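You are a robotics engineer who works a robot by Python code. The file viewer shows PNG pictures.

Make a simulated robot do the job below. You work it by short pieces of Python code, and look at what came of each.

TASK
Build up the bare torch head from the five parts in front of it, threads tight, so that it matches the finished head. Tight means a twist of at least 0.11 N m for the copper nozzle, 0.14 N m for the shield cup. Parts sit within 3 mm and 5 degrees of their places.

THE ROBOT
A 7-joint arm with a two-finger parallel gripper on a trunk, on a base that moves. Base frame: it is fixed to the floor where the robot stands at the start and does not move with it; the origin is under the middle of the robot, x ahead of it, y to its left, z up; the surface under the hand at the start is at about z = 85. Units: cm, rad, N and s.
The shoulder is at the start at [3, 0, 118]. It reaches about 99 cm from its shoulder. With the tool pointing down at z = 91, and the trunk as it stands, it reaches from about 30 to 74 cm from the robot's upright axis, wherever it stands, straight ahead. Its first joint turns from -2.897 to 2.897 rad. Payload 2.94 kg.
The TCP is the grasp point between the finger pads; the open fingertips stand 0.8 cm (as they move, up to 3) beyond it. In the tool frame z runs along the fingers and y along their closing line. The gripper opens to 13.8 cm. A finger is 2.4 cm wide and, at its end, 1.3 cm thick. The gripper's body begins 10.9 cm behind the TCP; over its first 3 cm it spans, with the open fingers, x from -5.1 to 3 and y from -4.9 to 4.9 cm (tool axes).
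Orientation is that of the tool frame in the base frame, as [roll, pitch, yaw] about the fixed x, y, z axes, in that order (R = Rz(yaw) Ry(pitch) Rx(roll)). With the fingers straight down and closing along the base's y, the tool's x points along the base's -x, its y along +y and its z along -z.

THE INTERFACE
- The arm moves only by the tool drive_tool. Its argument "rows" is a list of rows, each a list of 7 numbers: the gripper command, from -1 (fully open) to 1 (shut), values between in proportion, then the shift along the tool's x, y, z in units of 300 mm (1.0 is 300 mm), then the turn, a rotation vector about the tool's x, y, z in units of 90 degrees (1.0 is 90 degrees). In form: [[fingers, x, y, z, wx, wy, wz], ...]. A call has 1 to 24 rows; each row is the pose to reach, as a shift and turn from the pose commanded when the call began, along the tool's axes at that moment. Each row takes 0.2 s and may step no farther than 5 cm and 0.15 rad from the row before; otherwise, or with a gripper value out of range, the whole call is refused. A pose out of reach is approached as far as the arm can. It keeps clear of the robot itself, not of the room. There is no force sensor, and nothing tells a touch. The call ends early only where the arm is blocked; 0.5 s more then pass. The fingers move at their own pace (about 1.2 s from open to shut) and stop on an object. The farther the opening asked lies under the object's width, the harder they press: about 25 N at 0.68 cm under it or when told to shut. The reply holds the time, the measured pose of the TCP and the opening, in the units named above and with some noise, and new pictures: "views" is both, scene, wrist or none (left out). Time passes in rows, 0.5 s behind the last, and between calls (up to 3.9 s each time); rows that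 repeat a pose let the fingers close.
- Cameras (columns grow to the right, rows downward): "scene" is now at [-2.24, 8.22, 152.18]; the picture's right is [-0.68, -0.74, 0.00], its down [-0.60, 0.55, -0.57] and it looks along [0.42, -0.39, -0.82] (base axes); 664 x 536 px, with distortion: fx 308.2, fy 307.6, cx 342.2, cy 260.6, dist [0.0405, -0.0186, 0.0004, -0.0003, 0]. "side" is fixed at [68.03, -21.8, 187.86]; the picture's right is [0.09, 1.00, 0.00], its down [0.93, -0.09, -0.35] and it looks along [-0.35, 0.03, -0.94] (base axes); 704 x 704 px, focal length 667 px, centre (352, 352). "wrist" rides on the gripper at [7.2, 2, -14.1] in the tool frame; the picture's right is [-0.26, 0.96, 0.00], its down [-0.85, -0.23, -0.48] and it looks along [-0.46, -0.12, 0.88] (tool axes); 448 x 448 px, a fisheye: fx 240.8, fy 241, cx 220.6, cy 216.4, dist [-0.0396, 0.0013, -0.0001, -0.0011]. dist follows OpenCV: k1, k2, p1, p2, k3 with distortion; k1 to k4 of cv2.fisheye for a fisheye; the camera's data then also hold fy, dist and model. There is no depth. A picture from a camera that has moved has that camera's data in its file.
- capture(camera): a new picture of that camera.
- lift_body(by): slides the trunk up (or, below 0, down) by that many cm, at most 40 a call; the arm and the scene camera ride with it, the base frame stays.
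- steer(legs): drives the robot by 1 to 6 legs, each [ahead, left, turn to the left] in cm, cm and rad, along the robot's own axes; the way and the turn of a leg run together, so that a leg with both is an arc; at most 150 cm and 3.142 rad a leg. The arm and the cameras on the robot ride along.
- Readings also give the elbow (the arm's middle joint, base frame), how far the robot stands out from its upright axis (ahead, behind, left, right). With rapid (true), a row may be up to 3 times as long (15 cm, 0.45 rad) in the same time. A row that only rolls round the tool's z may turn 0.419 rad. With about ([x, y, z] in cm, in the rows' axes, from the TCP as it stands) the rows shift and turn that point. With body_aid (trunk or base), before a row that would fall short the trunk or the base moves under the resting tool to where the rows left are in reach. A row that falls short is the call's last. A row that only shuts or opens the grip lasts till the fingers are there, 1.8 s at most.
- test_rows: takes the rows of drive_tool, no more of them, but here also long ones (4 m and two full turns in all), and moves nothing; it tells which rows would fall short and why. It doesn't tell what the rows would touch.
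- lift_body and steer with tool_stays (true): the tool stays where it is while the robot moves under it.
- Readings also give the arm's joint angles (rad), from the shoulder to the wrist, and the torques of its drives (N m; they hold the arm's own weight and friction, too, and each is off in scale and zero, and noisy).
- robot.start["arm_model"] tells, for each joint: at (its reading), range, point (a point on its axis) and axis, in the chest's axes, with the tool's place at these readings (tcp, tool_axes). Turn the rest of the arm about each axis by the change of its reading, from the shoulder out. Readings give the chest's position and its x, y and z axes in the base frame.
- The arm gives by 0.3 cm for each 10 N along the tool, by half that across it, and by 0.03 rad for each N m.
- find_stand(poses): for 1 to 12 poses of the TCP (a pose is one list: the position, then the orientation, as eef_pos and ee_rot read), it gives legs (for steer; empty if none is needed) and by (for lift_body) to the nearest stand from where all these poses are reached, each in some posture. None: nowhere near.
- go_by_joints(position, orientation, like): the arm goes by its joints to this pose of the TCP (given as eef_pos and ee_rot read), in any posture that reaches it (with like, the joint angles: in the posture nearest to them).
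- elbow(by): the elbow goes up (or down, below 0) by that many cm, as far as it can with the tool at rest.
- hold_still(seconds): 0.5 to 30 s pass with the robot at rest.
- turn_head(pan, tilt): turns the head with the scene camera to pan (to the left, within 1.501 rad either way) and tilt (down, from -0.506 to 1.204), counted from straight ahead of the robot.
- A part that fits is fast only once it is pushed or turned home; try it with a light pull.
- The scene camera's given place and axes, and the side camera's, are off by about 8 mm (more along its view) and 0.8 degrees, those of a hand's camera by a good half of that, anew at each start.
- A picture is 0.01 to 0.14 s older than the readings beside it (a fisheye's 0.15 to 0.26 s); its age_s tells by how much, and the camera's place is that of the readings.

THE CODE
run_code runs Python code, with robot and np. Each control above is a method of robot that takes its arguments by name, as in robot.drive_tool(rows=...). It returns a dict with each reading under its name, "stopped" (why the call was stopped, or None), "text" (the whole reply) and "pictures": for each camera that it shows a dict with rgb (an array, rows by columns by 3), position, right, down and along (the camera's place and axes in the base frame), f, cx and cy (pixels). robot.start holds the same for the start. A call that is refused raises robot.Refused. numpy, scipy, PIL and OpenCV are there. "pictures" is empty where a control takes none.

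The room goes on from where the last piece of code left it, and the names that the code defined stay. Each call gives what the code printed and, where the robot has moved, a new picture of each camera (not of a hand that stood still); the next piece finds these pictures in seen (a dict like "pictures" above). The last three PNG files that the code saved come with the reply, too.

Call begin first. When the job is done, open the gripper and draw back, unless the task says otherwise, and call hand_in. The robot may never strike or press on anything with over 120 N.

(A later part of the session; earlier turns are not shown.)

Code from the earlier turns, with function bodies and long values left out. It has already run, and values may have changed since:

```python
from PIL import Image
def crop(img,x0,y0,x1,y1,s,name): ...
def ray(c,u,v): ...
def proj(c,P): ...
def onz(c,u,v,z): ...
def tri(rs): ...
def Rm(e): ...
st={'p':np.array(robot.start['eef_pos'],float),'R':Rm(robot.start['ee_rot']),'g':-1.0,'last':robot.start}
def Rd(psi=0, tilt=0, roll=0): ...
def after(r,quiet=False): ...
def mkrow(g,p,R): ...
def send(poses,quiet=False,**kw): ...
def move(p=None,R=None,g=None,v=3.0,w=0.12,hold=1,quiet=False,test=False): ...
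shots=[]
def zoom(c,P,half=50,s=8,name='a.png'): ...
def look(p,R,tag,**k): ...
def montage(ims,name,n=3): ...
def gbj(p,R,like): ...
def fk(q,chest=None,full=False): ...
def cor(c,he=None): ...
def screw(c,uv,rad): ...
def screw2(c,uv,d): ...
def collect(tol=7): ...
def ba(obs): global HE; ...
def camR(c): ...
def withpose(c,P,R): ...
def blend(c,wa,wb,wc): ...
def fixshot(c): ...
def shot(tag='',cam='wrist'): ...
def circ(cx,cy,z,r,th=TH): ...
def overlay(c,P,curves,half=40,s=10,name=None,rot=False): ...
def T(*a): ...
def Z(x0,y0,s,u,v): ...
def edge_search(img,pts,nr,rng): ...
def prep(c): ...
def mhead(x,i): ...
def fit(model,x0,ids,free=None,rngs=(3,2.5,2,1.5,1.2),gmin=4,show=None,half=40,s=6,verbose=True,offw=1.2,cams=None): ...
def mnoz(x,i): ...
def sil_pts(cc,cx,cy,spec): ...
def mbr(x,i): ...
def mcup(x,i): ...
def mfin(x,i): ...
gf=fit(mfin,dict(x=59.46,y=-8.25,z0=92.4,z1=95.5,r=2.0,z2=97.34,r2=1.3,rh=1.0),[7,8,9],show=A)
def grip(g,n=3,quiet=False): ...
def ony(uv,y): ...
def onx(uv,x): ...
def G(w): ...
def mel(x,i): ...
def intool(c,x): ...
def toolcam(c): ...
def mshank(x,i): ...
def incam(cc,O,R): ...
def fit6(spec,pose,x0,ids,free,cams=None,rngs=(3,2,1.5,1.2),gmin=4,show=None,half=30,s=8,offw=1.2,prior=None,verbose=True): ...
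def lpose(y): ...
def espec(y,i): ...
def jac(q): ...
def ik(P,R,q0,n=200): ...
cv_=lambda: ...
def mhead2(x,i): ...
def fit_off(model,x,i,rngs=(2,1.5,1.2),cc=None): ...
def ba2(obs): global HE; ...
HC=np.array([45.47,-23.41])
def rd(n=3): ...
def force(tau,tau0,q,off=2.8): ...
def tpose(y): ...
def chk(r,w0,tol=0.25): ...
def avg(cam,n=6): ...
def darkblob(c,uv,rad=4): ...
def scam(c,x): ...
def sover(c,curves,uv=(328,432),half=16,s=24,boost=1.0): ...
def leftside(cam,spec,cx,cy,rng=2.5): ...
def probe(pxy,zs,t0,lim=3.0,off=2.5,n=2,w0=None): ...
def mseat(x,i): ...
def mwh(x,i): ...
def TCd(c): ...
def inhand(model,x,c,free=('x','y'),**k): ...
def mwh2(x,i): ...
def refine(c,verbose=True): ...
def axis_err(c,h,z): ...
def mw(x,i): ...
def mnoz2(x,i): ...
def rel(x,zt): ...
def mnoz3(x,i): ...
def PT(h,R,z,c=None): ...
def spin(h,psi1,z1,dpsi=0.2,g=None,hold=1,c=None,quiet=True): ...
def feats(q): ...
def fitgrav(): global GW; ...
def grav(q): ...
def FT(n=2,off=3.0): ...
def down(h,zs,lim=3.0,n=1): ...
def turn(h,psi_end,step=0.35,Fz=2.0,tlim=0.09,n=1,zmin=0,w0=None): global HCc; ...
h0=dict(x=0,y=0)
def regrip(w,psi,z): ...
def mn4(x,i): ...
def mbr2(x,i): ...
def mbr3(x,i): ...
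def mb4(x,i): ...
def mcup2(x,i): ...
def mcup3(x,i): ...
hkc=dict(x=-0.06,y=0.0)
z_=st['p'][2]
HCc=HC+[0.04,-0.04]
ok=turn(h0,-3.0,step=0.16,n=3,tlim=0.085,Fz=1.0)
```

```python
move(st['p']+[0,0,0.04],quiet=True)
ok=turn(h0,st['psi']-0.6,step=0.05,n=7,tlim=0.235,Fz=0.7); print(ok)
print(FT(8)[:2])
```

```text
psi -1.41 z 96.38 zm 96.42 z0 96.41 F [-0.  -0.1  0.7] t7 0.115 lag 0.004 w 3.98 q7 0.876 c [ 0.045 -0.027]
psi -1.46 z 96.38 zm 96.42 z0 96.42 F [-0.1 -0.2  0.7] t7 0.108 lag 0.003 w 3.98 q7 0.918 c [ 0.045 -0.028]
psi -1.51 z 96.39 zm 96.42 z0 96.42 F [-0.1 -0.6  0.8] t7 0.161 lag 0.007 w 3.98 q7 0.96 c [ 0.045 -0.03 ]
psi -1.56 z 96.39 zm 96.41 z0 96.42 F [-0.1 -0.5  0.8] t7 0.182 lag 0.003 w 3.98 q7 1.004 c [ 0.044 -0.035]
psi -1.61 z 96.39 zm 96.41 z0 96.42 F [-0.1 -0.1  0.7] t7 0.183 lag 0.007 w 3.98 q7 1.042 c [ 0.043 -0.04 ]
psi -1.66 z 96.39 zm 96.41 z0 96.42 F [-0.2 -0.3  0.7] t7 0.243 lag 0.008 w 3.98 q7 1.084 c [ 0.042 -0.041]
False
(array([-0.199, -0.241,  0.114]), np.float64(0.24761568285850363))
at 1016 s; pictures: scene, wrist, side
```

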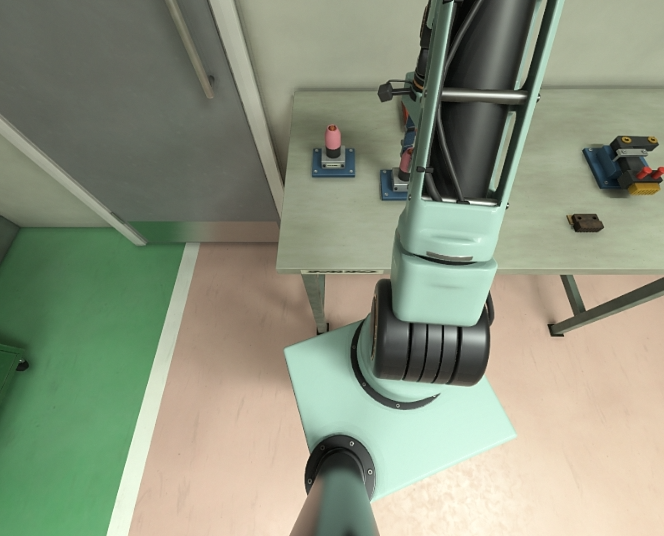

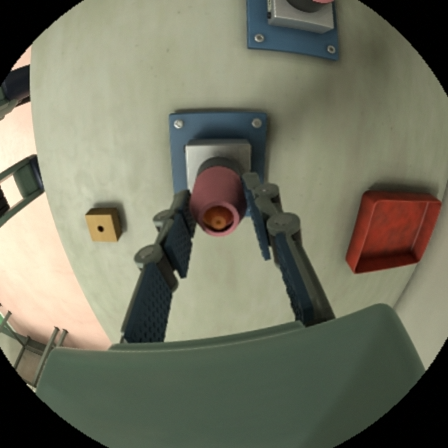

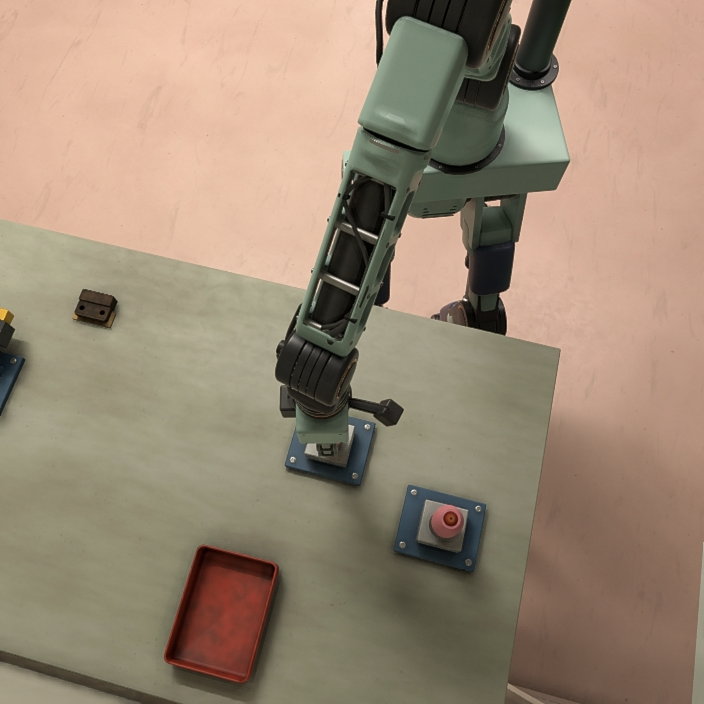

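```python
grip(G(3.75),2,True); grip(G(4.6),2,True); grip(G(6.5),3,True); print(FT(4)[:2])
move(np.r_[HC,103],v=1,quiet=True); move(np.r_[HC,104],Rd(0.2),g=-1,quiet=True)
f1=look([48,-24.3,102],Rd(0.5,0.55),'end')
f2=look([47,-22,101.5],Rd(1.0,0.95),'end')
f3=look([44,-28,104],Rd(0.3,0.6),'end')
def mend(x,i): return [('c',x['z0'],2.03,'near'),('s',x['z0'],2.03,x['z0']+3.1,2.03),('c',x['z2'],0.965,'full' if i!=f2['id'] else 'near'),('s',89.8,1.99,92.3,1.99)]
g_=fit(mend,dict(x=HC[0],y=HC[1],z0=92.45,z2=97.37),[f1['id'],f2['id'],f3['id']],free=['x','y','z0','z2'],show='b.png',half=50,s=5,rngs=(2,1.5,1))
print('finished:',gf['z0'],gf['z2'])
montage([zoom(f1,proj(cor(f1),np.r_[HC,94.5])[0],50,7,None).rotate(180),zoom(shots[8],proj(cor(shots[8]),[59.45,-8.26,94.5])[0],50,7,None).rotate(180)],'a.png')
```

```text
(array([-0.013,  0.015,  0.081]), np.float64(-0.006174473619584054))
t 1027.9 pos [ 48.06 -24.2  102.05] err [0.06 0.1  0.05] rerr [-0.001  0.004  0.002] w 13.8 q [ 1.319  0.559  0.698  1.939  0.304  0.59  -1.478]
t 1030.1 pos [ 46.91 -21.95 101.61] err [-0.09  0.05  0.11] rerr [ 0.001  0.001 -0.001] w 13.8 q [ 1.517  0.969  0.883  1.71   0.267  0.988 -1.988]
t 1032.7 pos [ 44.02 -28.1  103.99] err [ 0.02 -0.1  -0.01] rerr [ 0.002 -0.006  0.003] w 13.8 q [ 1.548  0.483  0.784  2.047  0.443  0.529 -1.531]
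{'x': 45.451, 'y': -23.383, 'z0': 92.431, 'z2': 97.357} rms 0.21 off [[0.1, -0.3], [-0.3, 0.3], [0.0, 0.0]]
finished: 92.44528114230758 97.37255586452112
at 1033 s; pictures: scene, wrist, side, b.png, a.png
```

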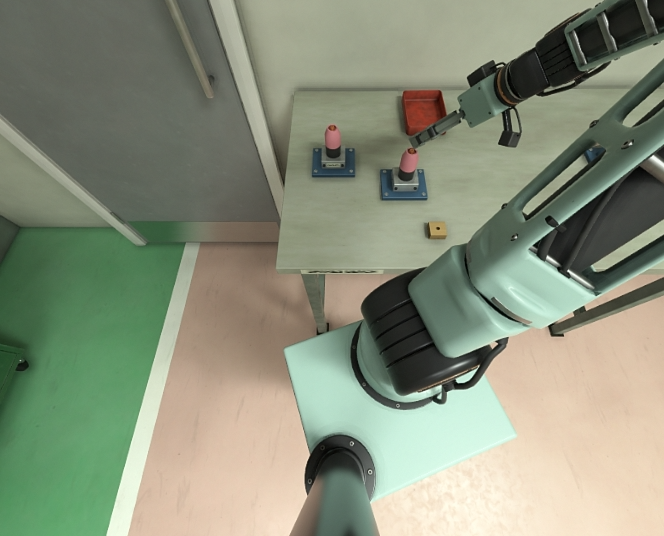

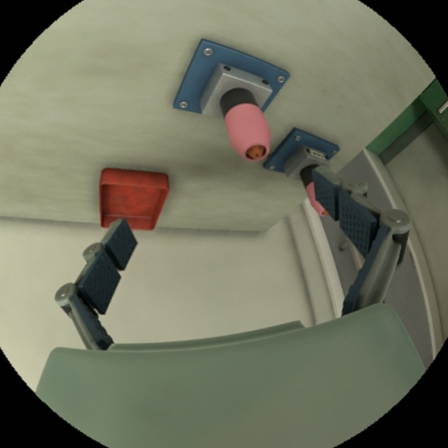

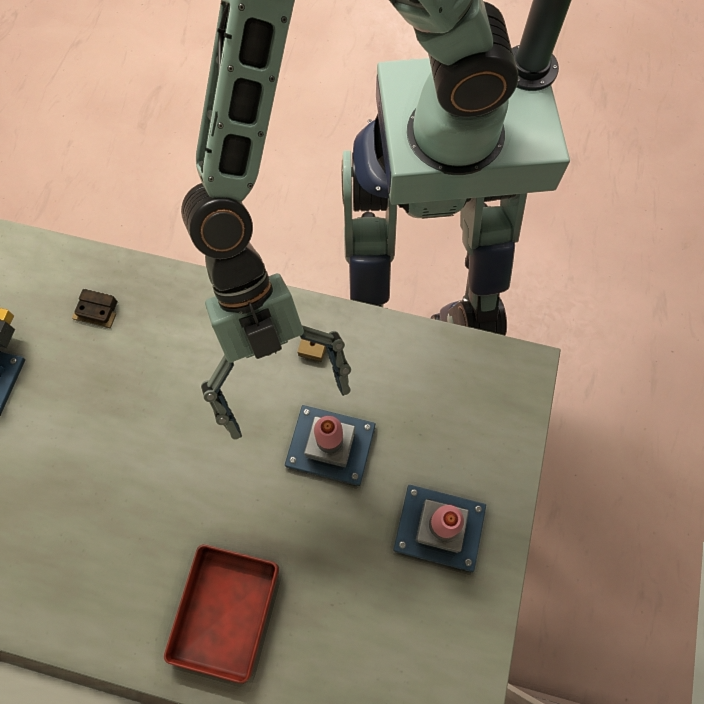

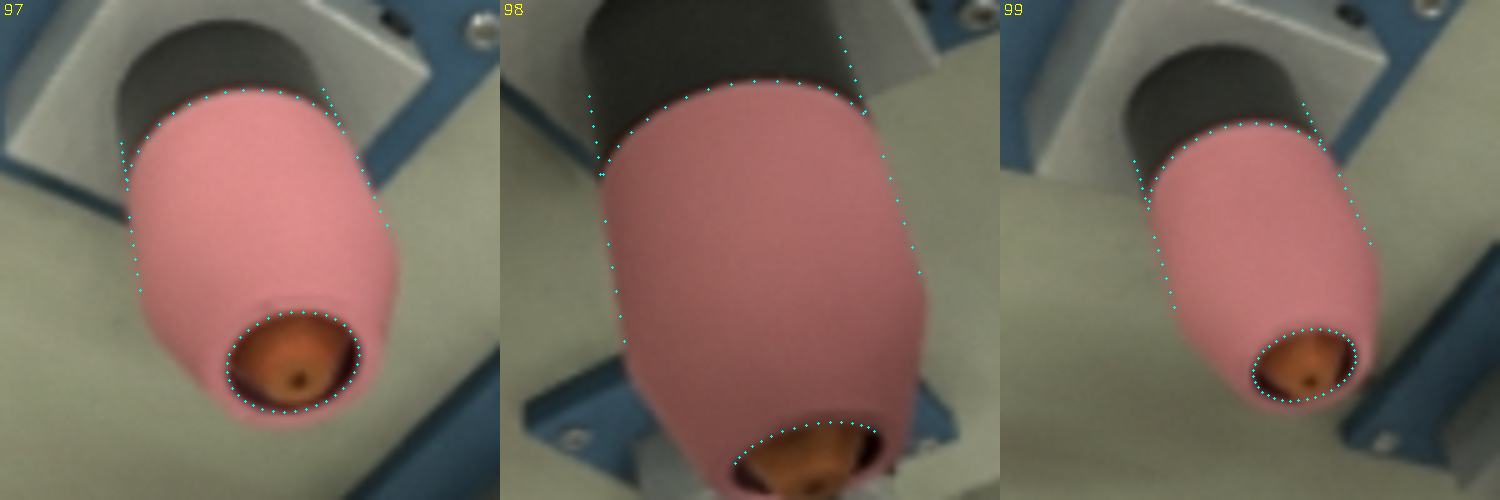

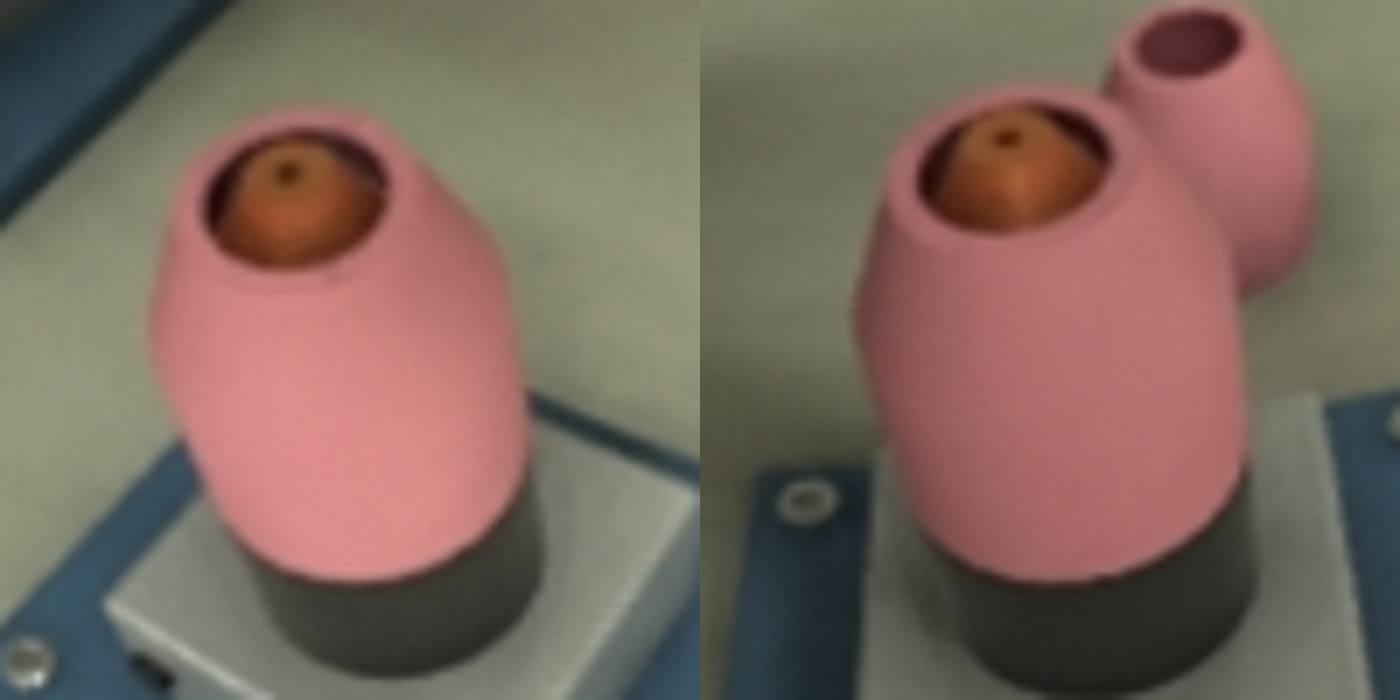

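```python
move([38,-32,112],Rd(0.2,0.1),quiet=True); move([27,-32,114],Rd(0))
S9=avg('side',3)
montage([Image.fromarray(robot.start['pictures']['side']['rgb'][260:700,0:580]),Image.fromarray(S9['rgb'][260:700,0:580])],'a.png')
```

```text
t 1035.8 pos [ 27.01 -32.   114.02] err [0.01 0.   0.02] rerr [-0.002 -0.002  0.002] w 13.8 q [ 1.272  0.106  0.368  1.922 -0.042  1.117 -0.888]
at 1036 s; pictures: scene, wrist, side, a.png
```

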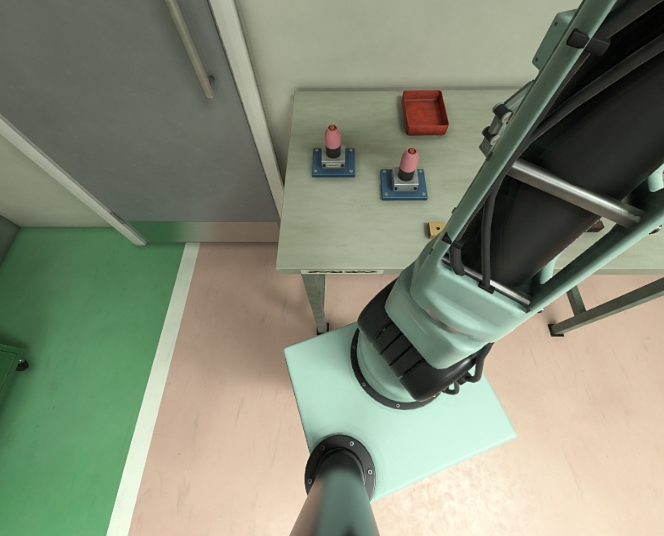

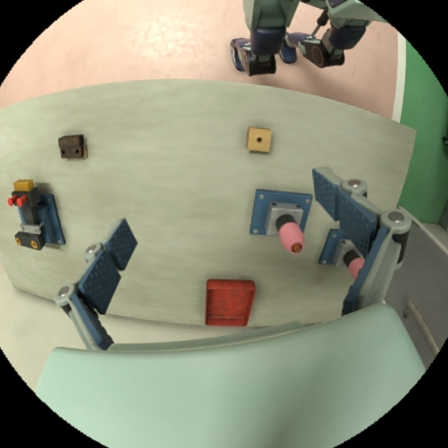

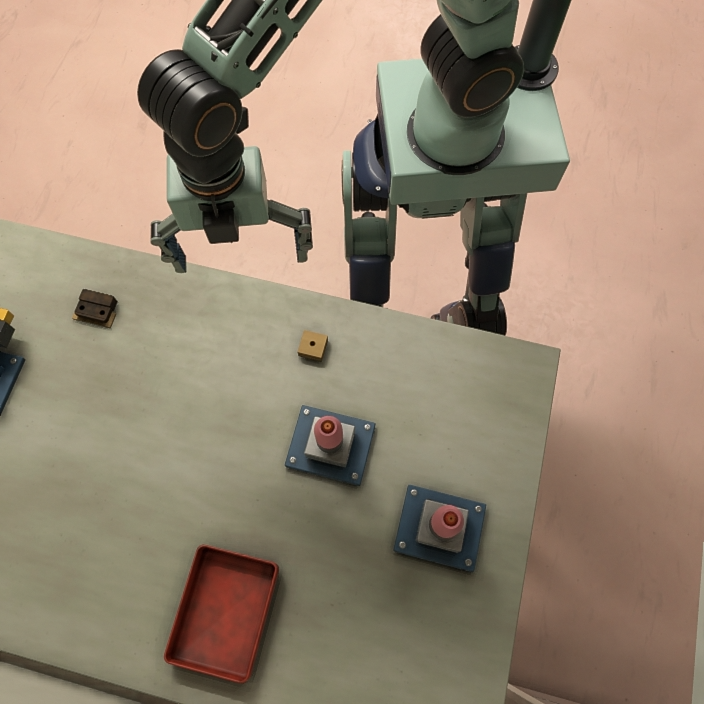

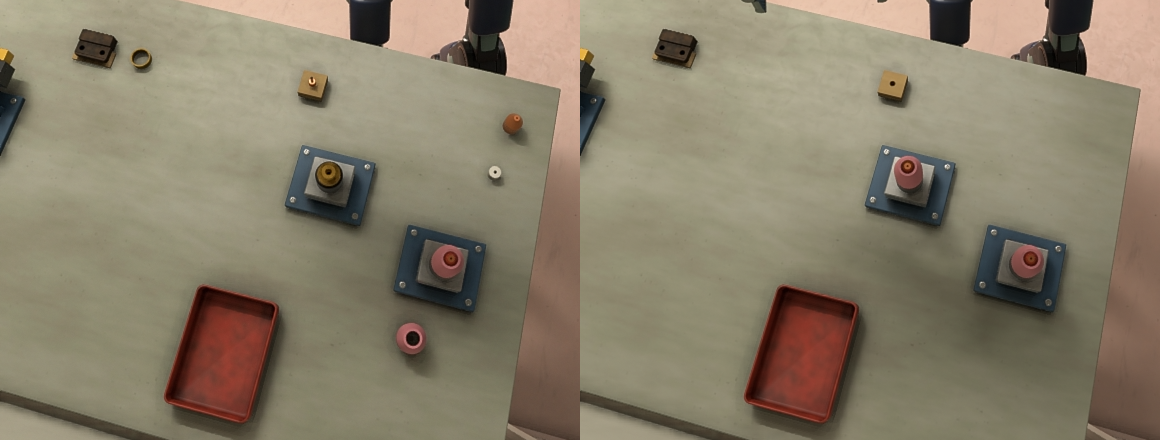

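Request:
hand_in()

```text
Handed in.
```

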